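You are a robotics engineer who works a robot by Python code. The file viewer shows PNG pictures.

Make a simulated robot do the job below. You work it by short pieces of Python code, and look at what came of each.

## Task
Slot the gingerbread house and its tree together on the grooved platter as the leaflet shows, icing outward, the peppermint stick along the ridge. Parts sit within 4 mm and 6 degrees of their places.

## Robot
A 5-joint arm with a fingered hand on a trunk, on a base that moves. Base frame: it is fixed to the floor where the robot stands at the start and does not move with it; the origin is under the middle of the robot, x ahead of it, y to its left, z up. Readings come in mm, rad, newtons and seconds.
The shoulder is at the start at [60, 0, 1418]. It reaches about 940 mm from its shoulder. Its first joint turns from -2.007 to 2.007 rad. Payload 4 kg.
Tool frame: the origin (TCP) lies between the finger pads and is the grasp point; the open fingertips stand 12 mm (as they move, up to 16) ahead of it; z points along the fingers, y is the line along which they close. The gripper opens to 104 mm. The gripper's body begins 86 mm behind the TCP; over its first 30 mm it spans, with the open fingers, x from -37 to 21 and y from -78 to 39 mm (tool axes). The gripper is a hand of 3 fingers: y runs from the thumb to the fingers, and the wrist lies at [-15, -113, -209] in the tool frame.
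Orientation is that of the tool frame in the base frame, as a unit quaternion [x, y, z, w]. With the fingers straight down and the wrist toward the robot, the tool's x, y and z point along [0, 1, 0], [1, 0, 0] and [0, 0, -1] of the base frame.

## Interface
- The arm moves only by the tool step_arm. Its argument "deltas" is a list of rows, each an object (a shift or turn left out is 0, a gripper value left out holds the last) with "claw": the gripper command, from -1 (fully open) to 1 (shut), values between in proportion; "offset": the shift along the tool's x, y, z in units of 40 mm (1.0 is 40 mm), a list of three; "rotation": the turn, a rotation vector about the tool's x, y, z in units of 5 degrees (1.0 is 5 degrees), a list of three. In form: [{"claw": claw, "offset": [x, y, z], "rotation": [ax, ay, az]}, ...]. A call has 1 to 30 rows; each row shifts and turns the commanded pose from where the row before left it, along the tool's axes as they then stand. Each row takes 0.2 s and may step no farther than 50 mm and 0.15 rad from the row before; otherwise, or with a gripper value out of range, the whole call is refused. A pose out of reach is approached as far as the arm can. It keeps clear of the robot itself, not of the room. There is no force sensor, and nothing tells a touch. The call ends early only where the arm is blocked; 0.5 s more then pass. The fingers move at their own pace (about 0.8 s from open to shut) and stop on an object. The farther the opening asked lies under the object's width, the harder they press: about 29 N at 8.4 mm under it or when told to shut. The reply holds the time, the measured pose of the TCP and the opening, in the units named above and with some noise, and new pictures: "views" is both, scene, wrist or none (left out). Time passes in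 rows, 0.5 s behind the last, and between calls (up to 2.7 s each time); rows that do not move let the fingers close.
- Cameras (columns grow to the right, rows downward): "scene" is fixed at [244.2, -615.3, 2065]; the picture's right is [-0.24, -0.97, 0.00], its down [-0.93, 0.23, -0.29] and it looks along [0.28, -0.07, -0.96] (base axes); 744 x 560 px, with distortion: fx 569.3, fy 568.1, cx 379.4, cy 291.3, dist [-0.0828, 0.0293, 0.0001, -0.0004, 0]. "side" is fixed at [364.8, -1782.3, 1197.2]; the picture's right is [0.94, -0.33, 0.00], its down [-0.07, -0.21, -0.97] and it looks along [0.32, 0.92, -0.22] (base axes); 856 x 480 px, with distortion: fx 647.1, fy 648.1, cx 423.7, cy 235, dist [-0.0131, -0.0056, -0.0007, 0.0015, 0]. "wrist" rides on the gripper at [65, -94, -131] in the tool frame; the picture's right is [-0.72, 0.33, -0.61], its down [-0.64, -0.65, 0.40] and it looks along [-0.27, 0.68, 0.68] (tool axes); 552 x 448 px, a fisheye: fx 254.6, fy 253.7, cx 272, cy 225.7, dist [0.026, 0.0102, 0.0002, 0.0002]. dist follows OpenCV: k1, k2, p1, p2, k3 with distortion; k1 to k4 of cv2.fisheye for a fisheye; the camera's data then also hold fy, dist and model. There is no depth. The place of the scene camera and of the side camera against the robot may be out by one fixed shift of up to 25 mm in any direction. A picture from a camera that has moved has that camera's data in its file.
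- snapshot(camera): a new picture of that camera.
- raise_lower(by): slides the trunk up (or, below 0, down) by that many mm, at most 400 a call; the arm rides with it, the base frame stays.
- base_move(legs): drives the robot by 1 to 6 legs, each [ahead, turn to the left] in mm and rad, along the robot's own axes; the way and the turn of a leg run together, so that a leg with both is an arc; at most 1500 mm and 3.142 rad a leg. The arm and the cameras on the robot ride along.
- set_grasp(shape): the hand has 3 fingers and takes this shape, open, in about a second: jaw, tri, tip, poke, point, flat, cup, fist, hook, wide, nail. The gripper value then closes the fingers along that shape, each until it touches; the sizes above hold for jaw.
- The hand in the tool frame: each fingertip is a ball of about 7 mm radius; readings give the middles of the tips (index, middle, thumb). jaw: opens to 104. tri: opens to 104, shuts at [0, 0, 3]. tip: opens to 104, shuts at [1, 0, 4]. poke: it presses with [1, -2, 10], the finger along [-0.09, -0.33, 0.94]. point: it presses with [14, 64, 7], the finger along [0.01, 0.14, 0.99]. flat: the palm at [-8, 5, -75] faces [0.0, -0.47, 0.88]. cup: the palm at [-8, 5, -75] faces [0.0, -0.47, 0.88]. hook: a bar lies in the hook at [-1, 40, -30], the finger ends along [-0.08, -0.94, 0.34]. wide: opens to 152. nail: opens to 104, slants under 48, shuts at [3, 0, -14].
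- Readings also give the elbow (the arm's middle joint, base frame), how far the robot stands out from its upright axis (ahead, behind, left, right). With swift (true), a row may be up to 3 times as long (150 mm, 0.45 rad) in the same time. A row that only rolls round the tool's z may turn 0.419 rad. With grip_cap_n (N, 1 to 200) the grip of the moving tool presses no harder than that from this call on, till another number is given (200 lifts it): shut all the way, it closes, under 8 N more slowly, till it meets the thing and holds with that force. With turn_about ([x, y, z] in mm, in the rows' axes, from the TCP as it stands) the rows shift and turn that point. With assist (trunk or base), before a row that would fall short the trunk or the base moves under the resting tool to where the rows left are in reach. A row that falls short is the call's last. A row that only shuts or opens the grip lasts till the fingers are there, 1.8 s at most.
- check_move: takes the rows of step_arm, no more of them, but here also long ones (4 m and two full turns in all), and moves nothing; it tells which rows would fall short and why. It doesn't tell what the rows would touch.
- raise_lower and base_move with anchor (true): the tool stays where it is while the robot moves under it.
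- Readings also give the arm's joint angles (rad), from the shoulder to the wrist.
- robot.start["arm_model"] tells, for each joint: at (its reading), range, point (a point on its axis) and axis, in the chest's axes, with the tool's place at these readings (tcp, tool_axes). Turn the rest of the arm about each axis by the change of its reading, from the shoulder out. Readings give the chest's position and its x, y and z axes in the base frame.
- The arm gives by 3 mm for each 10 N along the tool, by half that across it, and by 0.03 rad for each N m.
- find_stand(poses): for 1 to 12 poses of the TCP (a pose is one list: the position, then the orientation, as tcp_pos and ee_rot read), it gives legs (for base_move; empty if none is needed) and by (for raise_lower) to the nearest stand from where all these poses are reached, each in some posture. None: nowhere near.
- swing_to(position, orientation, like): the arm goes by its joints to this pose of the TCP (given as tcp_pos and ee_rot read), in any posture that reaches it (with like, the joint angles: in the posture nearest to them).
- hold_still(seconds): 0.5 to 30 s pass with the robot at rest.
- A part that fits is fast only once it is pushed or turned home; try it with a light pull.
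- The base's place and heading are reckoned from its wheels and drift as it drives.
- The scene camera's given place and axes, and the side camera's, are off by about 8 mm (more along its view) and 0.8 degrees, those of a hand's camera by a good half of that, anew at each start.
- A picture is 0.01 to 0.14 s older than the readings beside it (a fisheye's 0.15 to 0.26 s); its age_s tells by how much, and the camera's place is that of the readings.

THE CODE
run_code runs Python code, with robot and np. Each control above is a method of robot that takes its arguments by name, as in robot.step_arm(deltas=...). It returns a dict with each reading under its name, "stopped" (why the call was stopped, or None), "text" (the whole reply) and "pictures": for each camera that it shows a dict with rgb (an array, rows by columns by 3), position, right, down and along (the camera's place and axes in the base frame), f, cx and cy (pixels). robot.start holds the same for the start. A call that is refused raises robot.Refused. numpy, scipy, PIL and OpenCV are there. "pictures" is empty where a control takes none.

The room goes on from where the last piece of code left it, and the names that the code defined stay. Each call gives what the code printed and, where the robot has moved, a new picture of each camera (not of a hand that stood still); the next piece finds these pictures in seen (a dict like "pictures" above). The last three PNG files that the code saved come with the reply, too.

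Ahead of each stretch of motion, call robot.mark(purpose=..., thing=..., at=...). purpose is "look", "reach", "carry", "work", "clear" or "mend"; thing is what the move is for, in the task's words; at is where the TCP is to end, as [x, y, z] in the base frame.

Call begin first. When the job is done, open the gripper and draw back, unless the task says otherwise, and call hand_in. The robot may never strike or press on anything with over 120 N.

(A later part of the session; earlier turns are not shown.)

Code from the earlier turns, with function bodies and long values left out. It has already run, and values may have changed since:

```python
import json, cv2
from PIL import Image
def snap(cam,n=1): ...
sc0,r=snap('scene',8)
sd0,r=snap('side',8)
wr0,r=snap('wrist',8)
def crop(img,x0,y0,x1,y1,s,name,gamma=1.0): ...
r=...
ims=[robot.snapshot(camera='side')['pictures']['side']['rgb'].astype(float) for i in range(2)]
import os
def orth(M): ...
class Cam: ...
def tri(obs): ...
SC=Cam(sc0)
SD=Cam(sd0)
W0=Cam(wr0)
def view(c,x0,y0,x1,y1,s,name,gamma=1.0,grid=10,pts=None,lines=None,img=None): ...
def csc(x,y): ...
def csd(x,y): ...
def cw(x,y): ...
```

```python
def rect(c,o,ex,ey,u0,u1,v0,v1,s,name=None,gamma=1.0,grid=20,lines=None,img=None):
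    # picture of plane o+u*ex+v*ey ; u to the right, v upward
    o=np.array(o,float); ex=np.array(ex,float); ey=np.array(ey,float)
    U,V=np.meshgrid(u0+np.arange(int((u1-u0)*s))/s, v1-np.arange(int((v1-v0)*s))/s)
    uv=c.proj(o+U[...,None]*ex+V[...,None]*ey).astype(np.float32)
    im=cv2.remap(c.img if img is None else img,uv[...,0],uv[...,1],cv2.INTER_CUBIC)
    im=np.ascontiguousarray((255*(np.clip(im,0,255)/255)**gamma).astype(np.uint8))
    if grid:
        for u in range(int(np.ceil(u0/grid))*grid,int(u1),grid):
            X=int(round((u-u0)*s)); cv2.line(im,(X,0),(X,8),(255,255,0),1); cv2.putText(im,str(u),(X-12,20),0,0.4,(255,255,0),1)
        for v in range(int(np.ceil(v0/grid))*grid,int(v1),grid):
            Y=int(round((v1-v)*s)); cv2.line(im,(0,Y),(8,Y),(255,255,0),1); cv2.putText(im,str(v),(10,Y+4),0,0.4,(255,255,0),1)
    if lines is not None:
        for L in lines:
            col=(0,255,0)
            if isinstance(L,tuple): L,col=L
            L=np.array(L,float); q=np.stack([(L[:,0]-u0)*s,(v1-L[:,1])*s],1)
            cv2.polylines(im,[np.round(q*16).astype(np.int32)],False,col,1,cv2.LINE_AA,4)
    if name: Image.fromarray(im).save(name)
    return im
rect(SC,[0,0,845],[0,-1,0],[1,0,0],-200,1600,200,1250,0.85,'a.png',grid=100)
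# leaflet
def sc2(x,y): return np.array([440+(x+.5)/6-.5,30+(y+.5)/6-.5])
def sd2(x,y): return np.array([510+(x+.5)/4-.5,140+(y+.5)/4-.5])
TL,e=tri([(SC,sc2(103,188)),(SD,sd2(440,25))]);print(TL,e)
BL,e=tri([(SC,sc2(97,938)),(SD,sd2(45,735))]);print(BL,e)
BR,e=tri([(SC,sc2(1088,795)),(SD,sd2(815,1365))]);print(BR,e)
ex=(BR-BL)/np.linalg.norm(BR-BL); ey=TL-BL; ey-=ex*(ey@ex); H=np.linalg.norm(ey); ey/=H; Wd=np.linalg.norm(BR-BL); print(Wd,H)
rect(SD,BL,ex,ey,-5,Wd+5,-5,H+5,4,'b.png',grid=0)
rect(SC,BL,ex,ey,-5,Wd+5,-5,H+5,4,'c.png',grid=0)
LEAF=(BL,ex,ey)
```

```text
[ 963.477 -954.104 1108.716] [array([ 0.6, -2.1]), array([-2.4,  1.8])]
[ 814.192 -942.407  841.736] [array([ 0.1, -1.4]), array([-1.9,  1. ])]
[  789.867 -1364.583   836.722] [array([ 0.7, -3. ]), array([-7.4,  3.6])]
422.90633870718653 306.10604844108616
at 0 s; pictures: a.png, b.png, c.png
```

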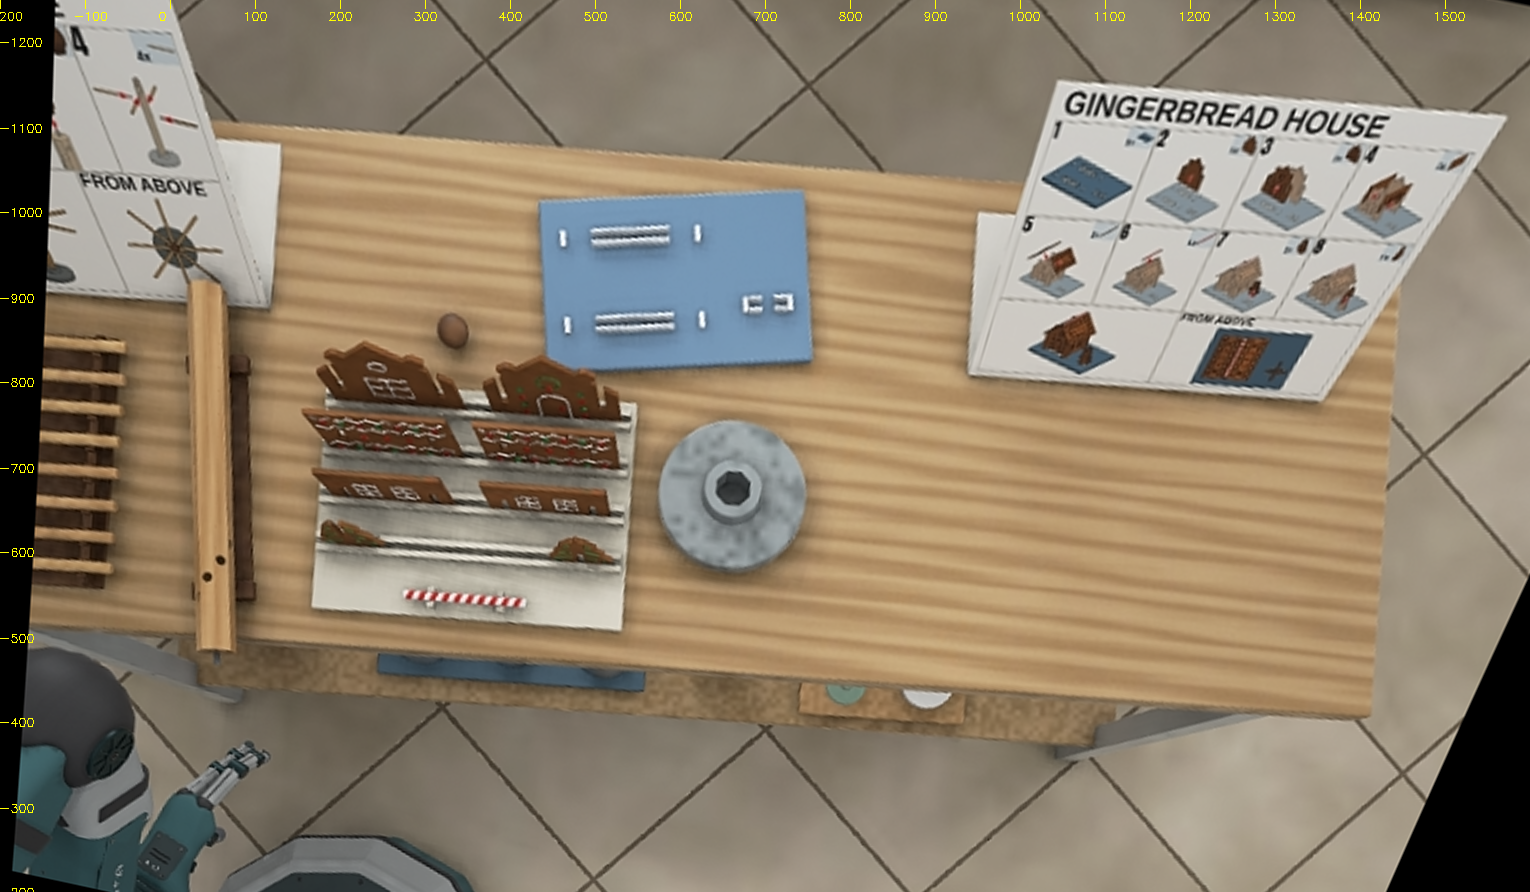

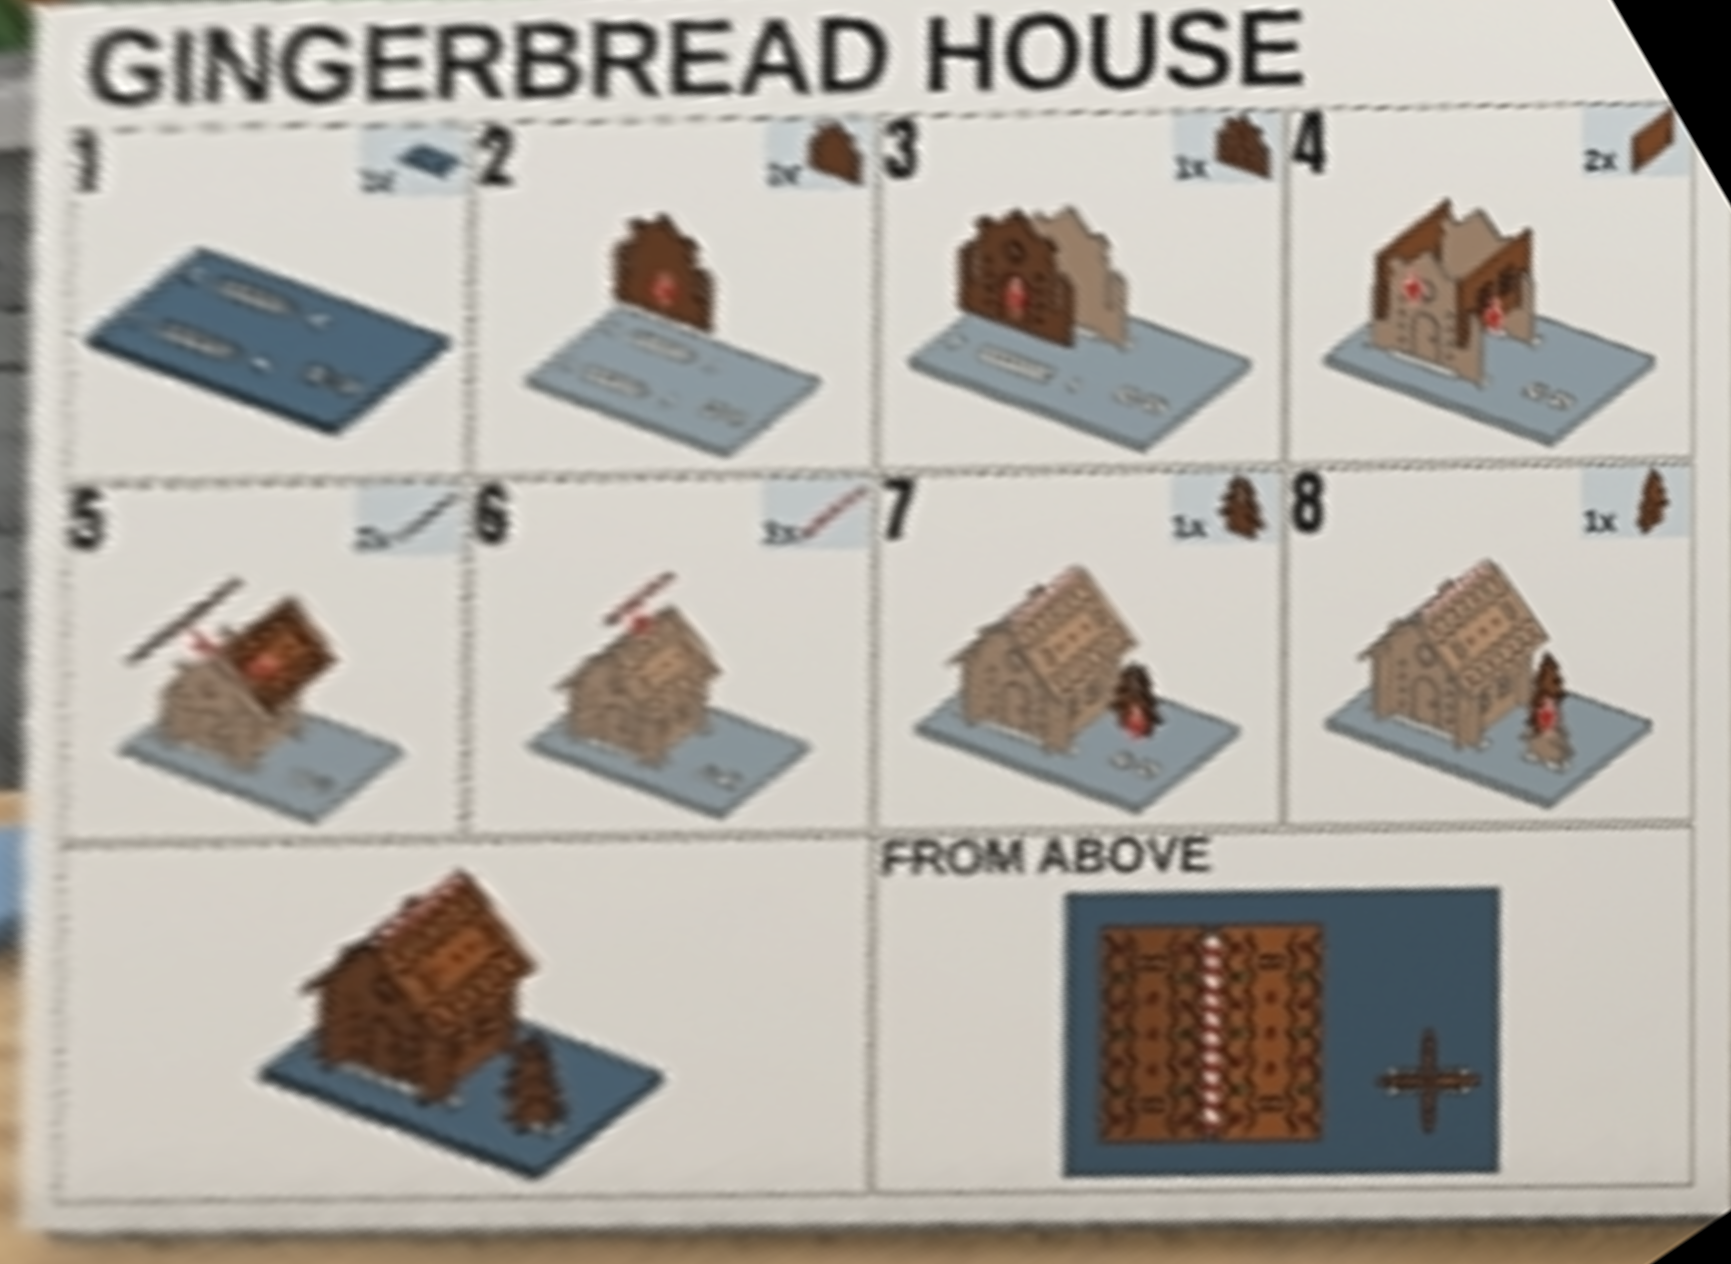

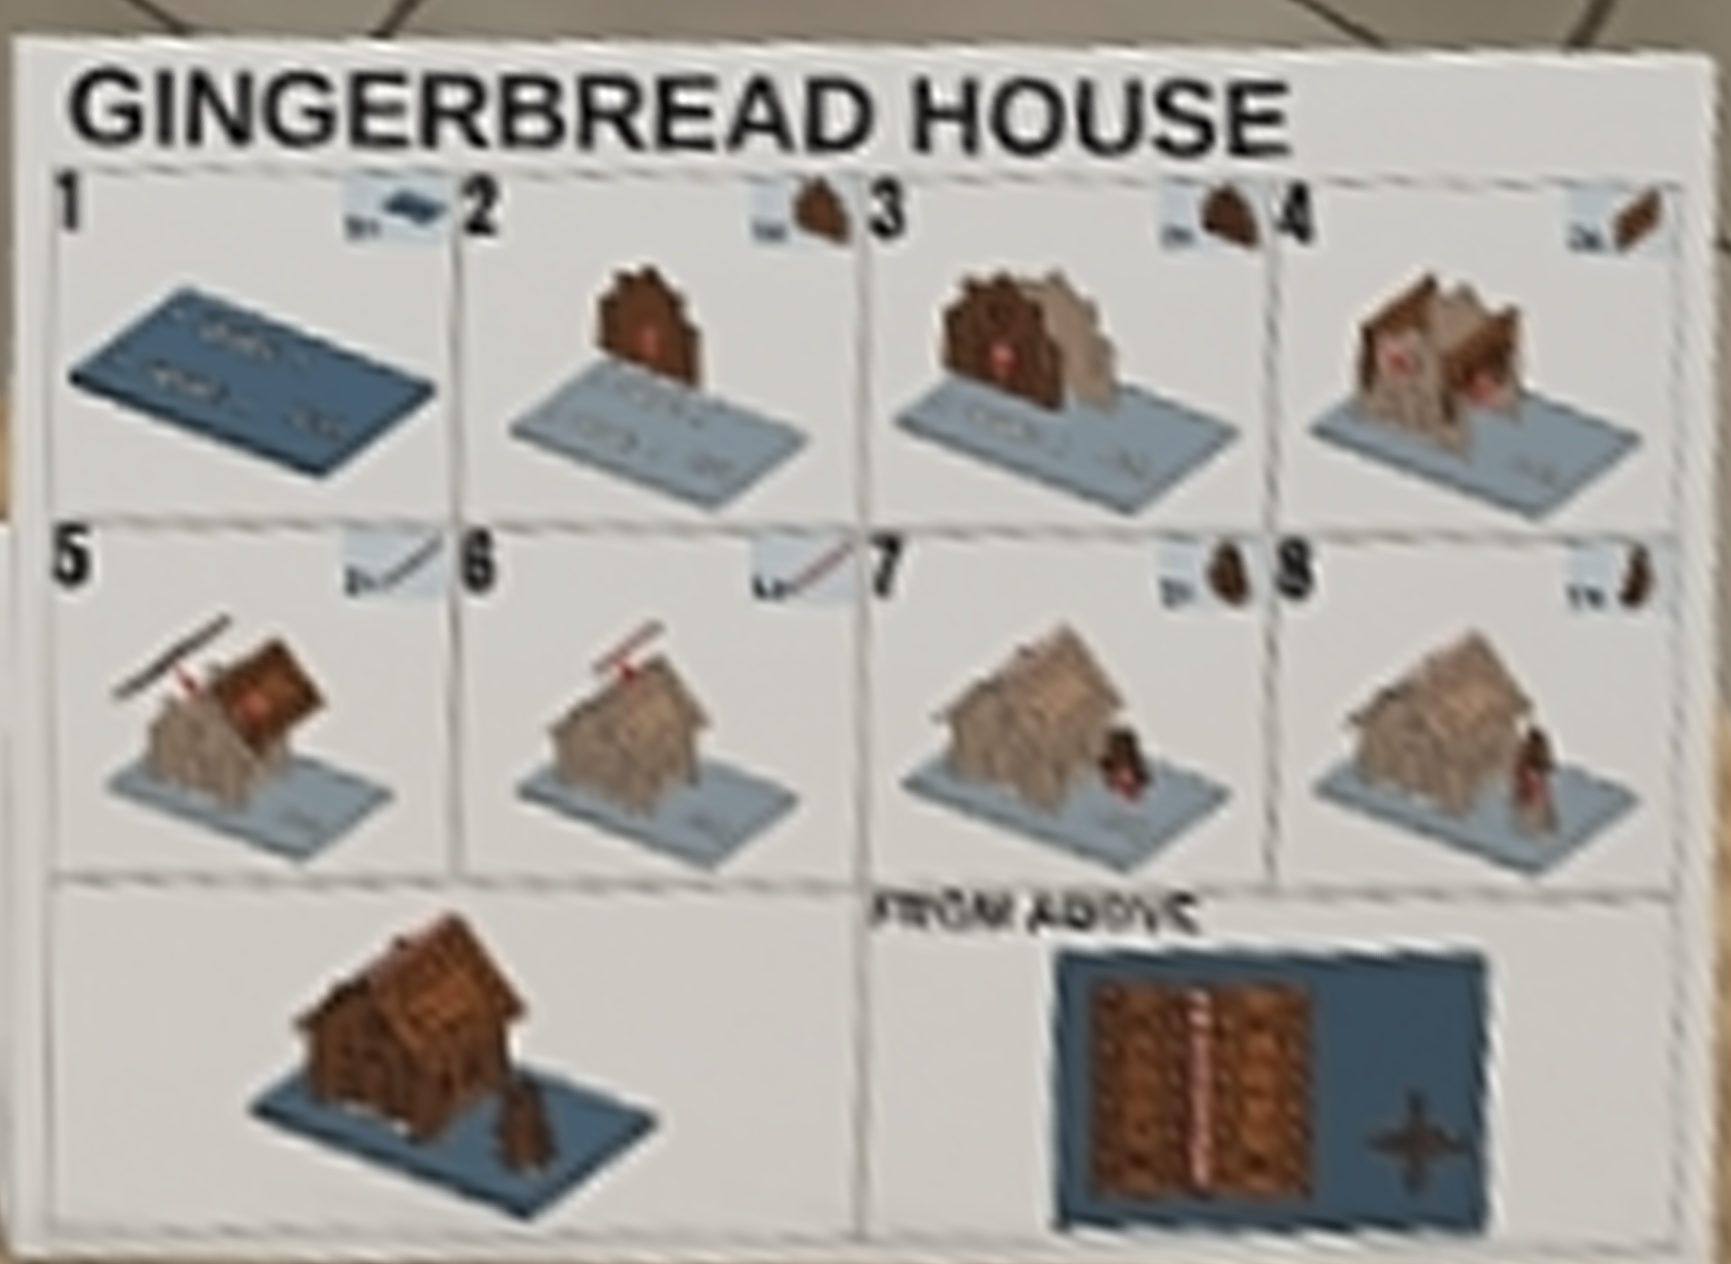

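```python
RO=np.array([532.3,-167.2,846.0]); ra=np.radians(-4.0)
RN=np.array([np.cos(ra),np.sin(ra),0]); RT=np.array([np.sin(ra),-np.cos(ra),0]); Z=np.array([0,0,1.])
rect(SC,RO+[0,0,14],RT,RN,-20,390,-20,300,4,'a.png')
rect(SC,[0,0,852],[0,-1,0],[1,0,0],420,780,790,1040,4.5,'b.png')
```

```text
at 0 s; pictures: a.png, b.png
```

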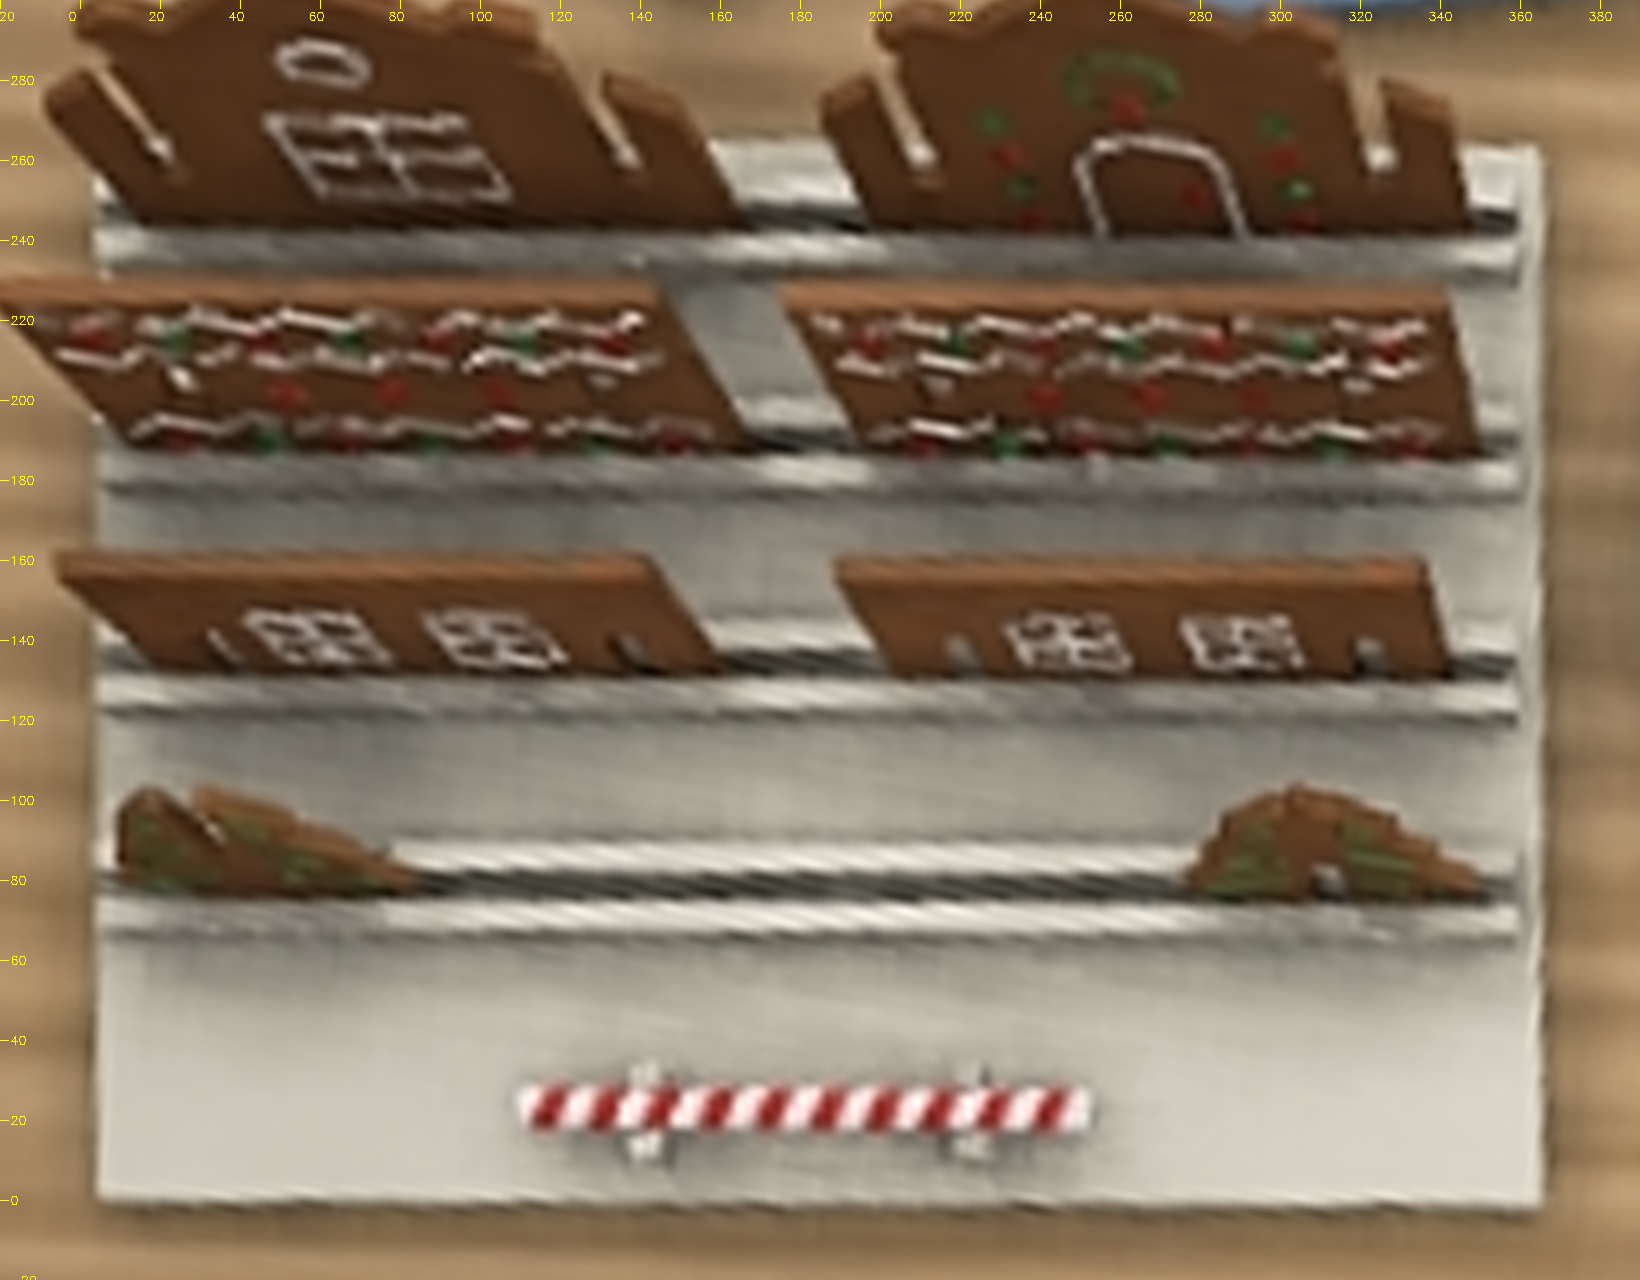

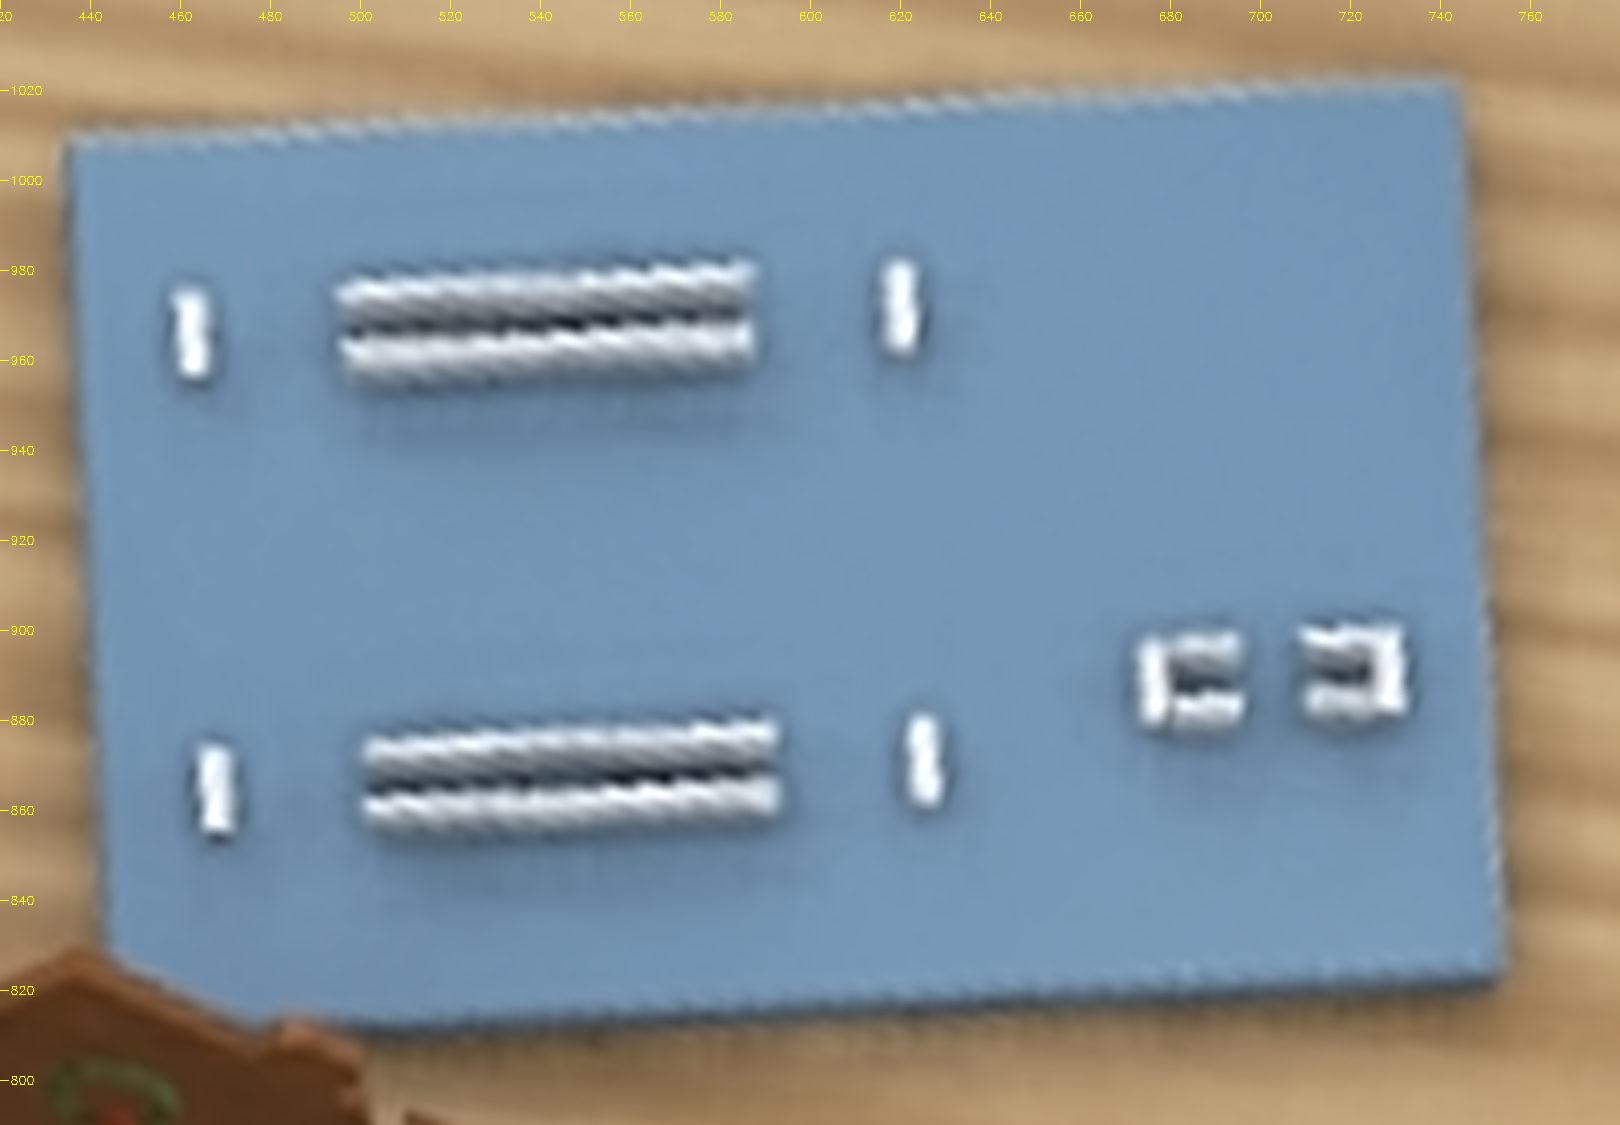

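```python
ims=[rect(SC,RO+RN*v,RT,Z,-10,370,0,h,4,None,0.75) for v,h in ((242,170),(186,125),(131,100))]
Image.fromarray(np.vstack(ims)).save('a.png')
ims=[rect(SC,RO+RN*75.5,RT,Z,-10,370,0,120,4,None,0.75)]
Image.fromarray(np.vstack(ims)).save('b.png')
```

```text
at 0 s; pictures: a.png, b.png
```

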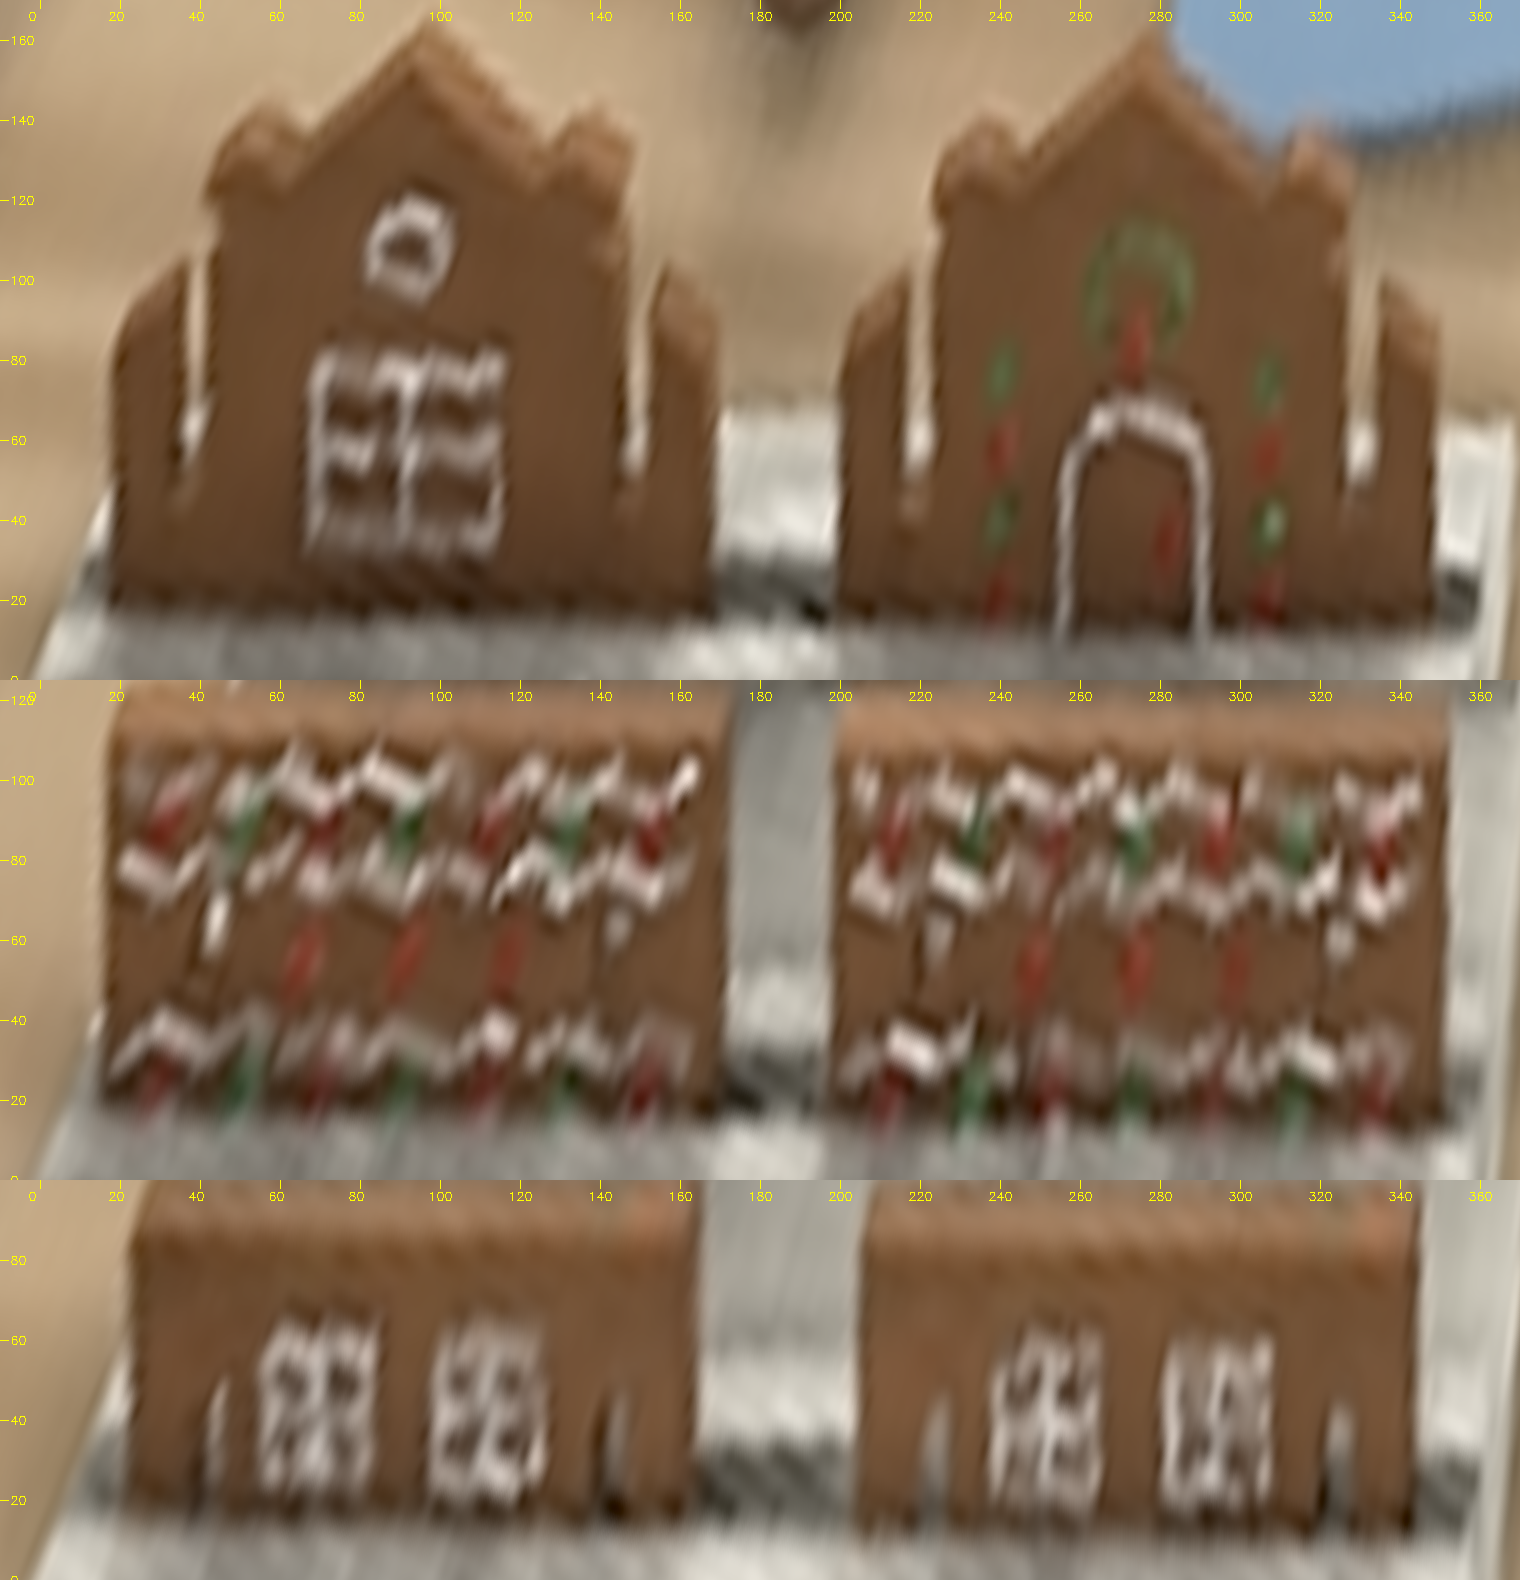

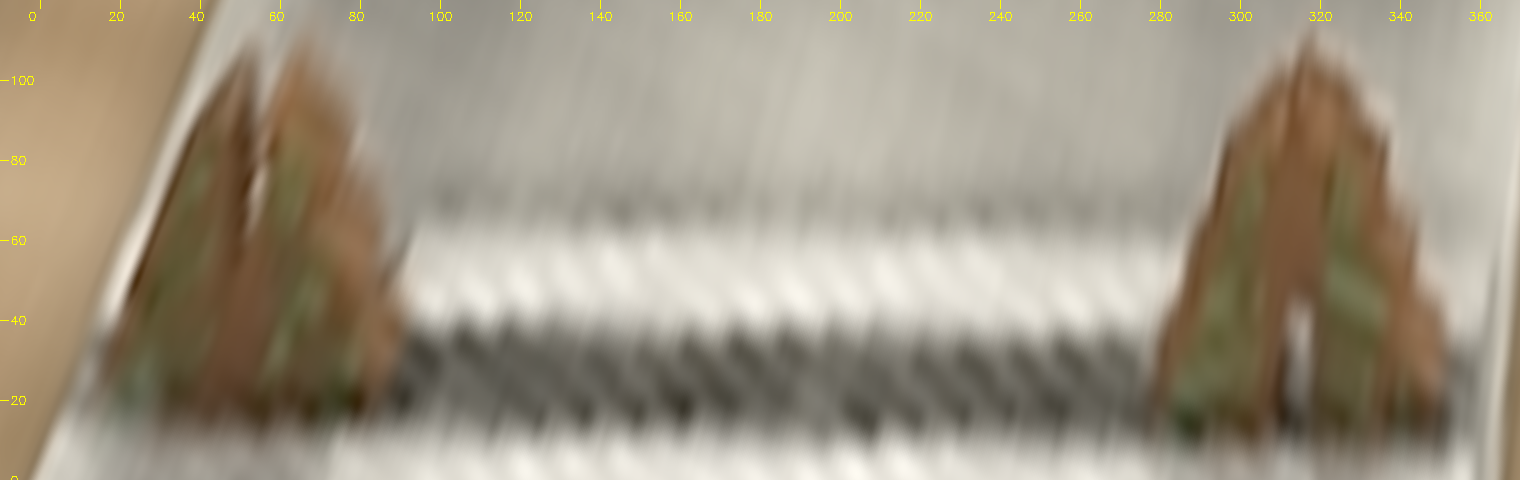

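```python
view(SC,0,360,400,560,4,'a.png',0.8,20)
view(SD,0,250,330,480,4,'b.png',0.6,20)
view(W0,0,150,400,420,4,'c.png',0.8,20)
print(tri([(SC,[188,398]),(W0,[50,353])]),tri([(SC,[332,378]),(W0,[180,366])]))
```

```text
(array([562.885, -69.184, 236.292]), [array([2.3, 2.3]), array([-1.6, -3.3])]) (array([ 530.435, -526.579,  220.402]), [array([-0.1, -0.2]), array([0.1, 0.2])])
at 0 s; pictures: a.png, b.png, c.png
```

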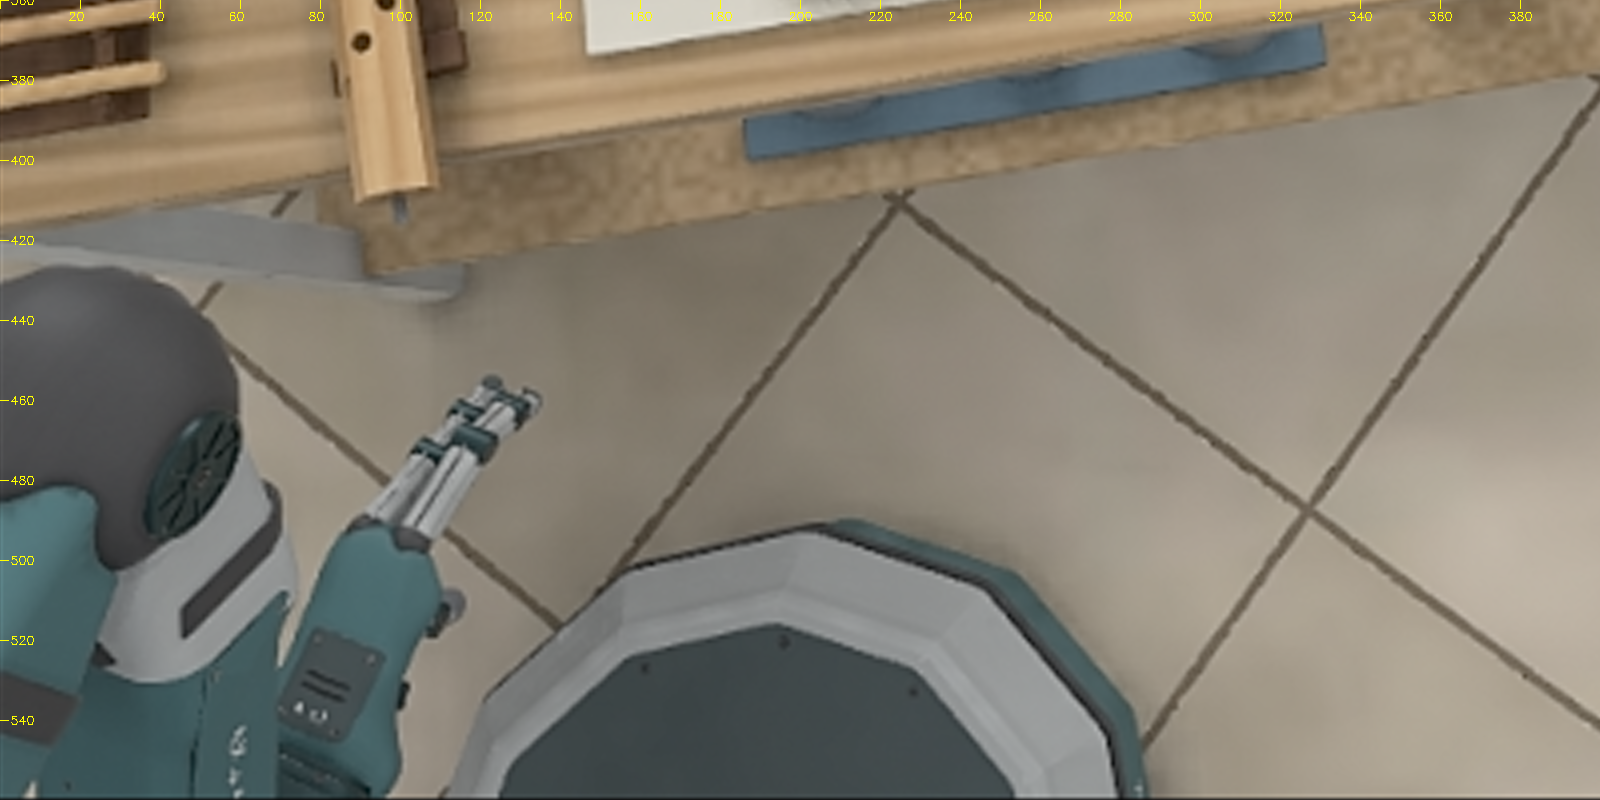

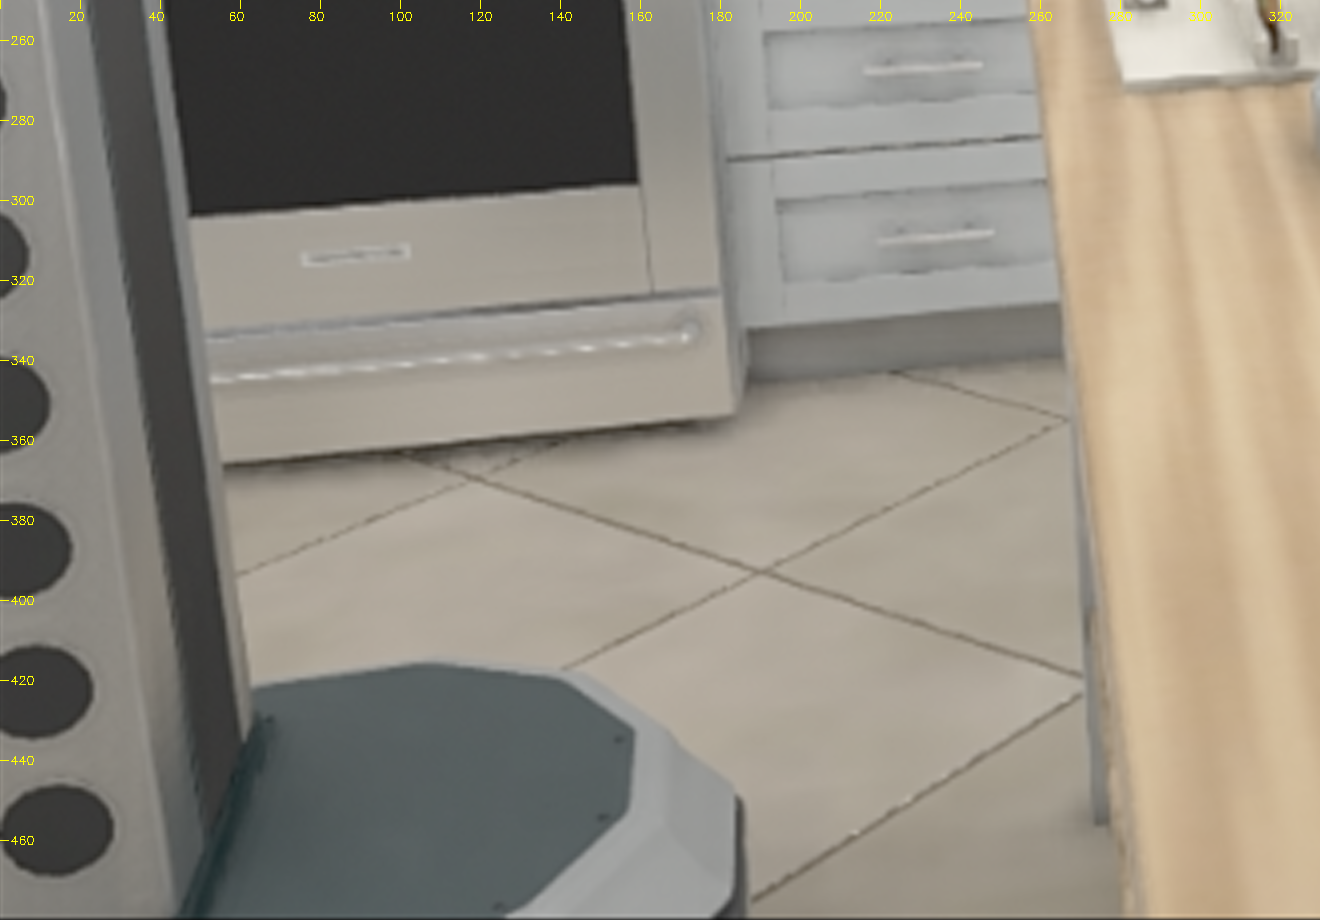

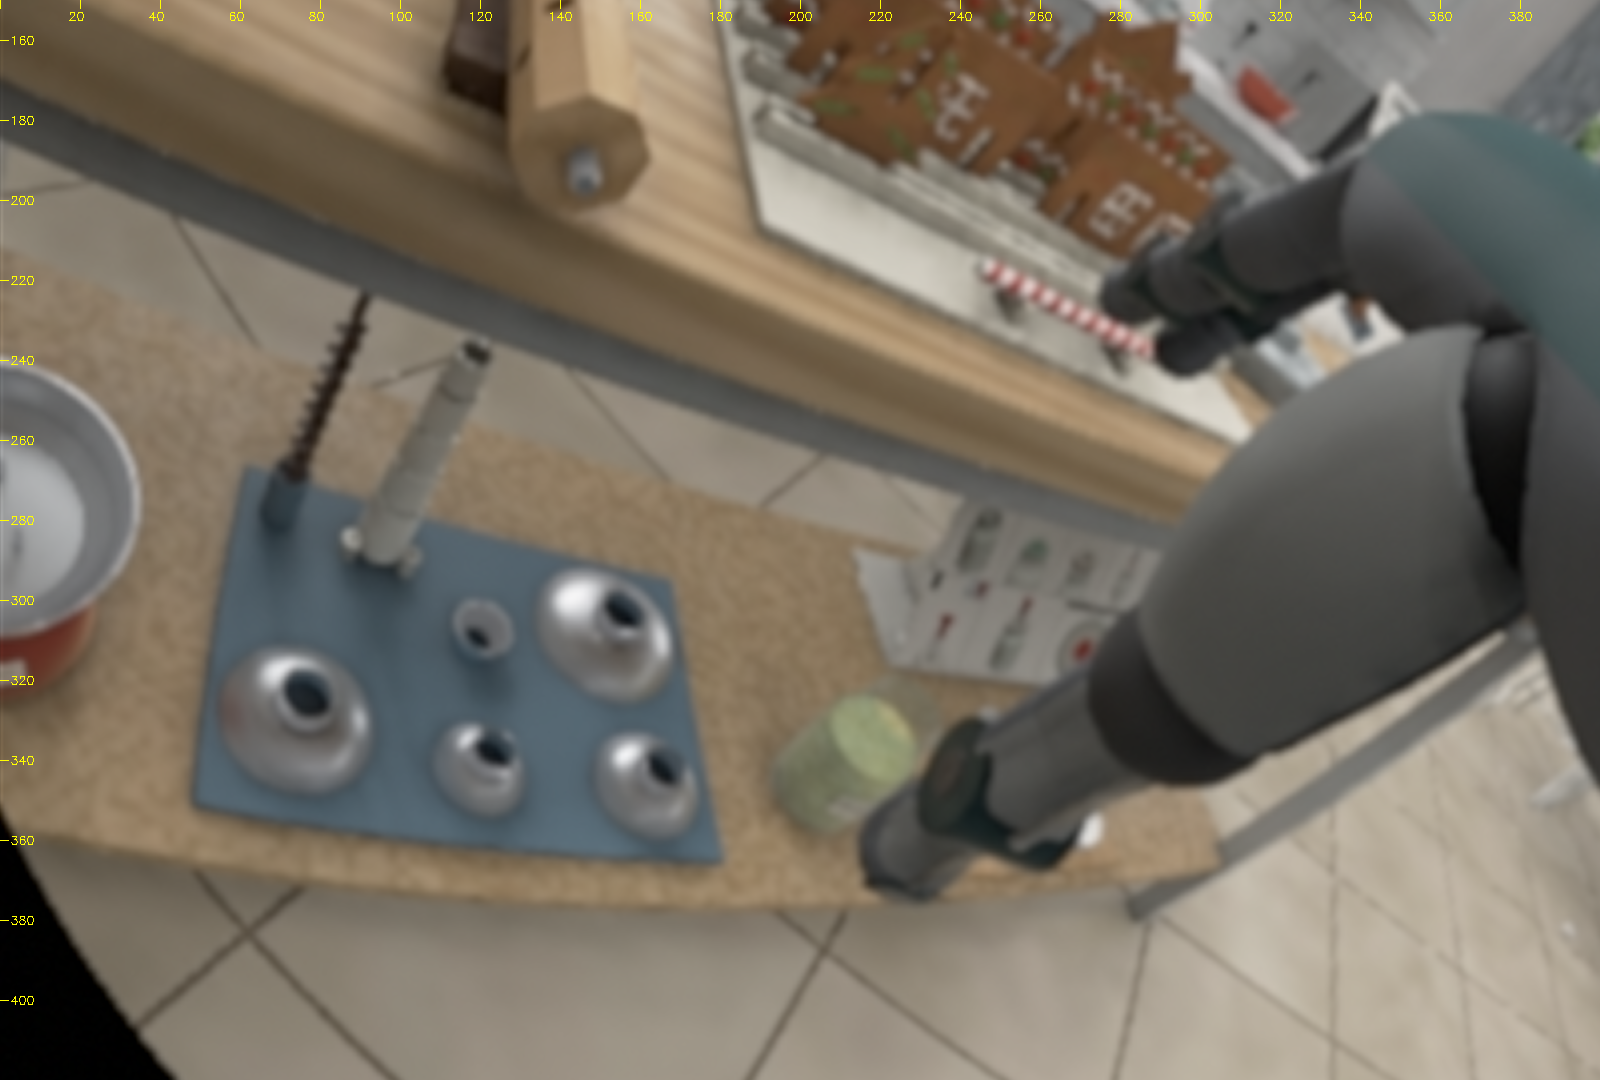

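```python
print(tri([(SC,[784/4,360+641/4]),(SD,[603/4,250+817/4])]),tri([(SC,[644/4,360+667/4]),(SD,[619/4,250+739/4])]),tri([(SC,[913/4,360+691/4]),(SD,[499/4,250+906/4])]))
print('shelf',SC.onz([[93,428.5],[225,407],[399,379],[560,350]],215))
print('table',SC.onz([[0,416],[120,398.5],[320,361],[698,299]],840))
print('legs',SC.onz([[114,434],[560,357]],0))
for z in (150,200,250):
    P=SC.onz(np.array([[485,697],[630,570],[825,522],[985,578],[1110,735]])/4+[0,360],z); print(z,P[:,:2].round(0).tolist(),np.hypot(P[:,0],P[:,1]))
for z in (30,60,100):
    P=SC.onz(np.array([[855,518],[1018,570],[1135,715],[1150,795]])/4+[0,360],z); print(z,P[:,:2].round(0).tolist(),np.hypot(P[:,0],P[:,1]))
rect(SC,[0,0,220],[0,-1,0],[1,0,0],-400,1600,-300,700,0.8,'a.png',grid=100,lines=[np.stack([326*np.cos(np.linspace(0,6.3,50)),326*np.sin(np.linspace(0,6.3,50))],1)])
```

```text
(array([188.581, -21.718, 211.337]), [array([0.8, 2.8]), array([ 3.3, -0.7])]) (array([193.564,  89.108, 209.647]), [array([0.7, 2.8]), array([ 3.2, -0.7])]) (array([ 130.085, -113.371,  211.142]), [array([0.8, 2.8]), array([ 3.6, -0.8])])
shelf [[  549.213   263.396   215.   ]
 [  519.32   -170.107   215.   ]
 [  475.661  -737.386   215.   ]
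 [  439.947 -1280.316   215.   ]]
table [[  519.244   168.275   840.   ]
 [  496.64    -99.25    840.   ]
 [  476.004  -539.219   840.   ]
 [  407.834 -1407.296   840.   ]]
legs [[  547.919   291.765     0.   ]
 [  437.721 -1349.175     0.   ]]
150 [[206.0, 243.0], [277.0, 113.0], [279.0, -49.0], [207.0, -168.0], [68.0, -242.0]] [318.405 299.181 282.868 266.278 251.263]
200 [[207.0, 220.0], [276.0, 94.0], [278.0, -64.0], [208.0, -179.0], [72.0, -252.0]] [302.371 291.728 284.913 274.523 261.897]
250 [[208.0, 198.0], [275.0, 75.0], [277.0, -78.0], [209.0, -191.0], [77.0, -261.0]] [287.193 285.351 287.708 283.015 272.542]
30 [[278.0, -39.0], [205.0, -168.0], [67.0, -242.0], [2.0, -242.0]] [280.989 264.934 251.426 241.724]
60 [[278.0, -48.0], [205.0, -175.0], [70.0, -248.0], [6.0, -247.0]] [281.804 269.613 257.425 247.292]
100 [[277.0, -59.0], [206.0, -184.0], [73.0, -255.0], [11.0, -255.0]] [283.284 275.974 265.43  254.79 ]
at 0 s; pictures: a.png
```

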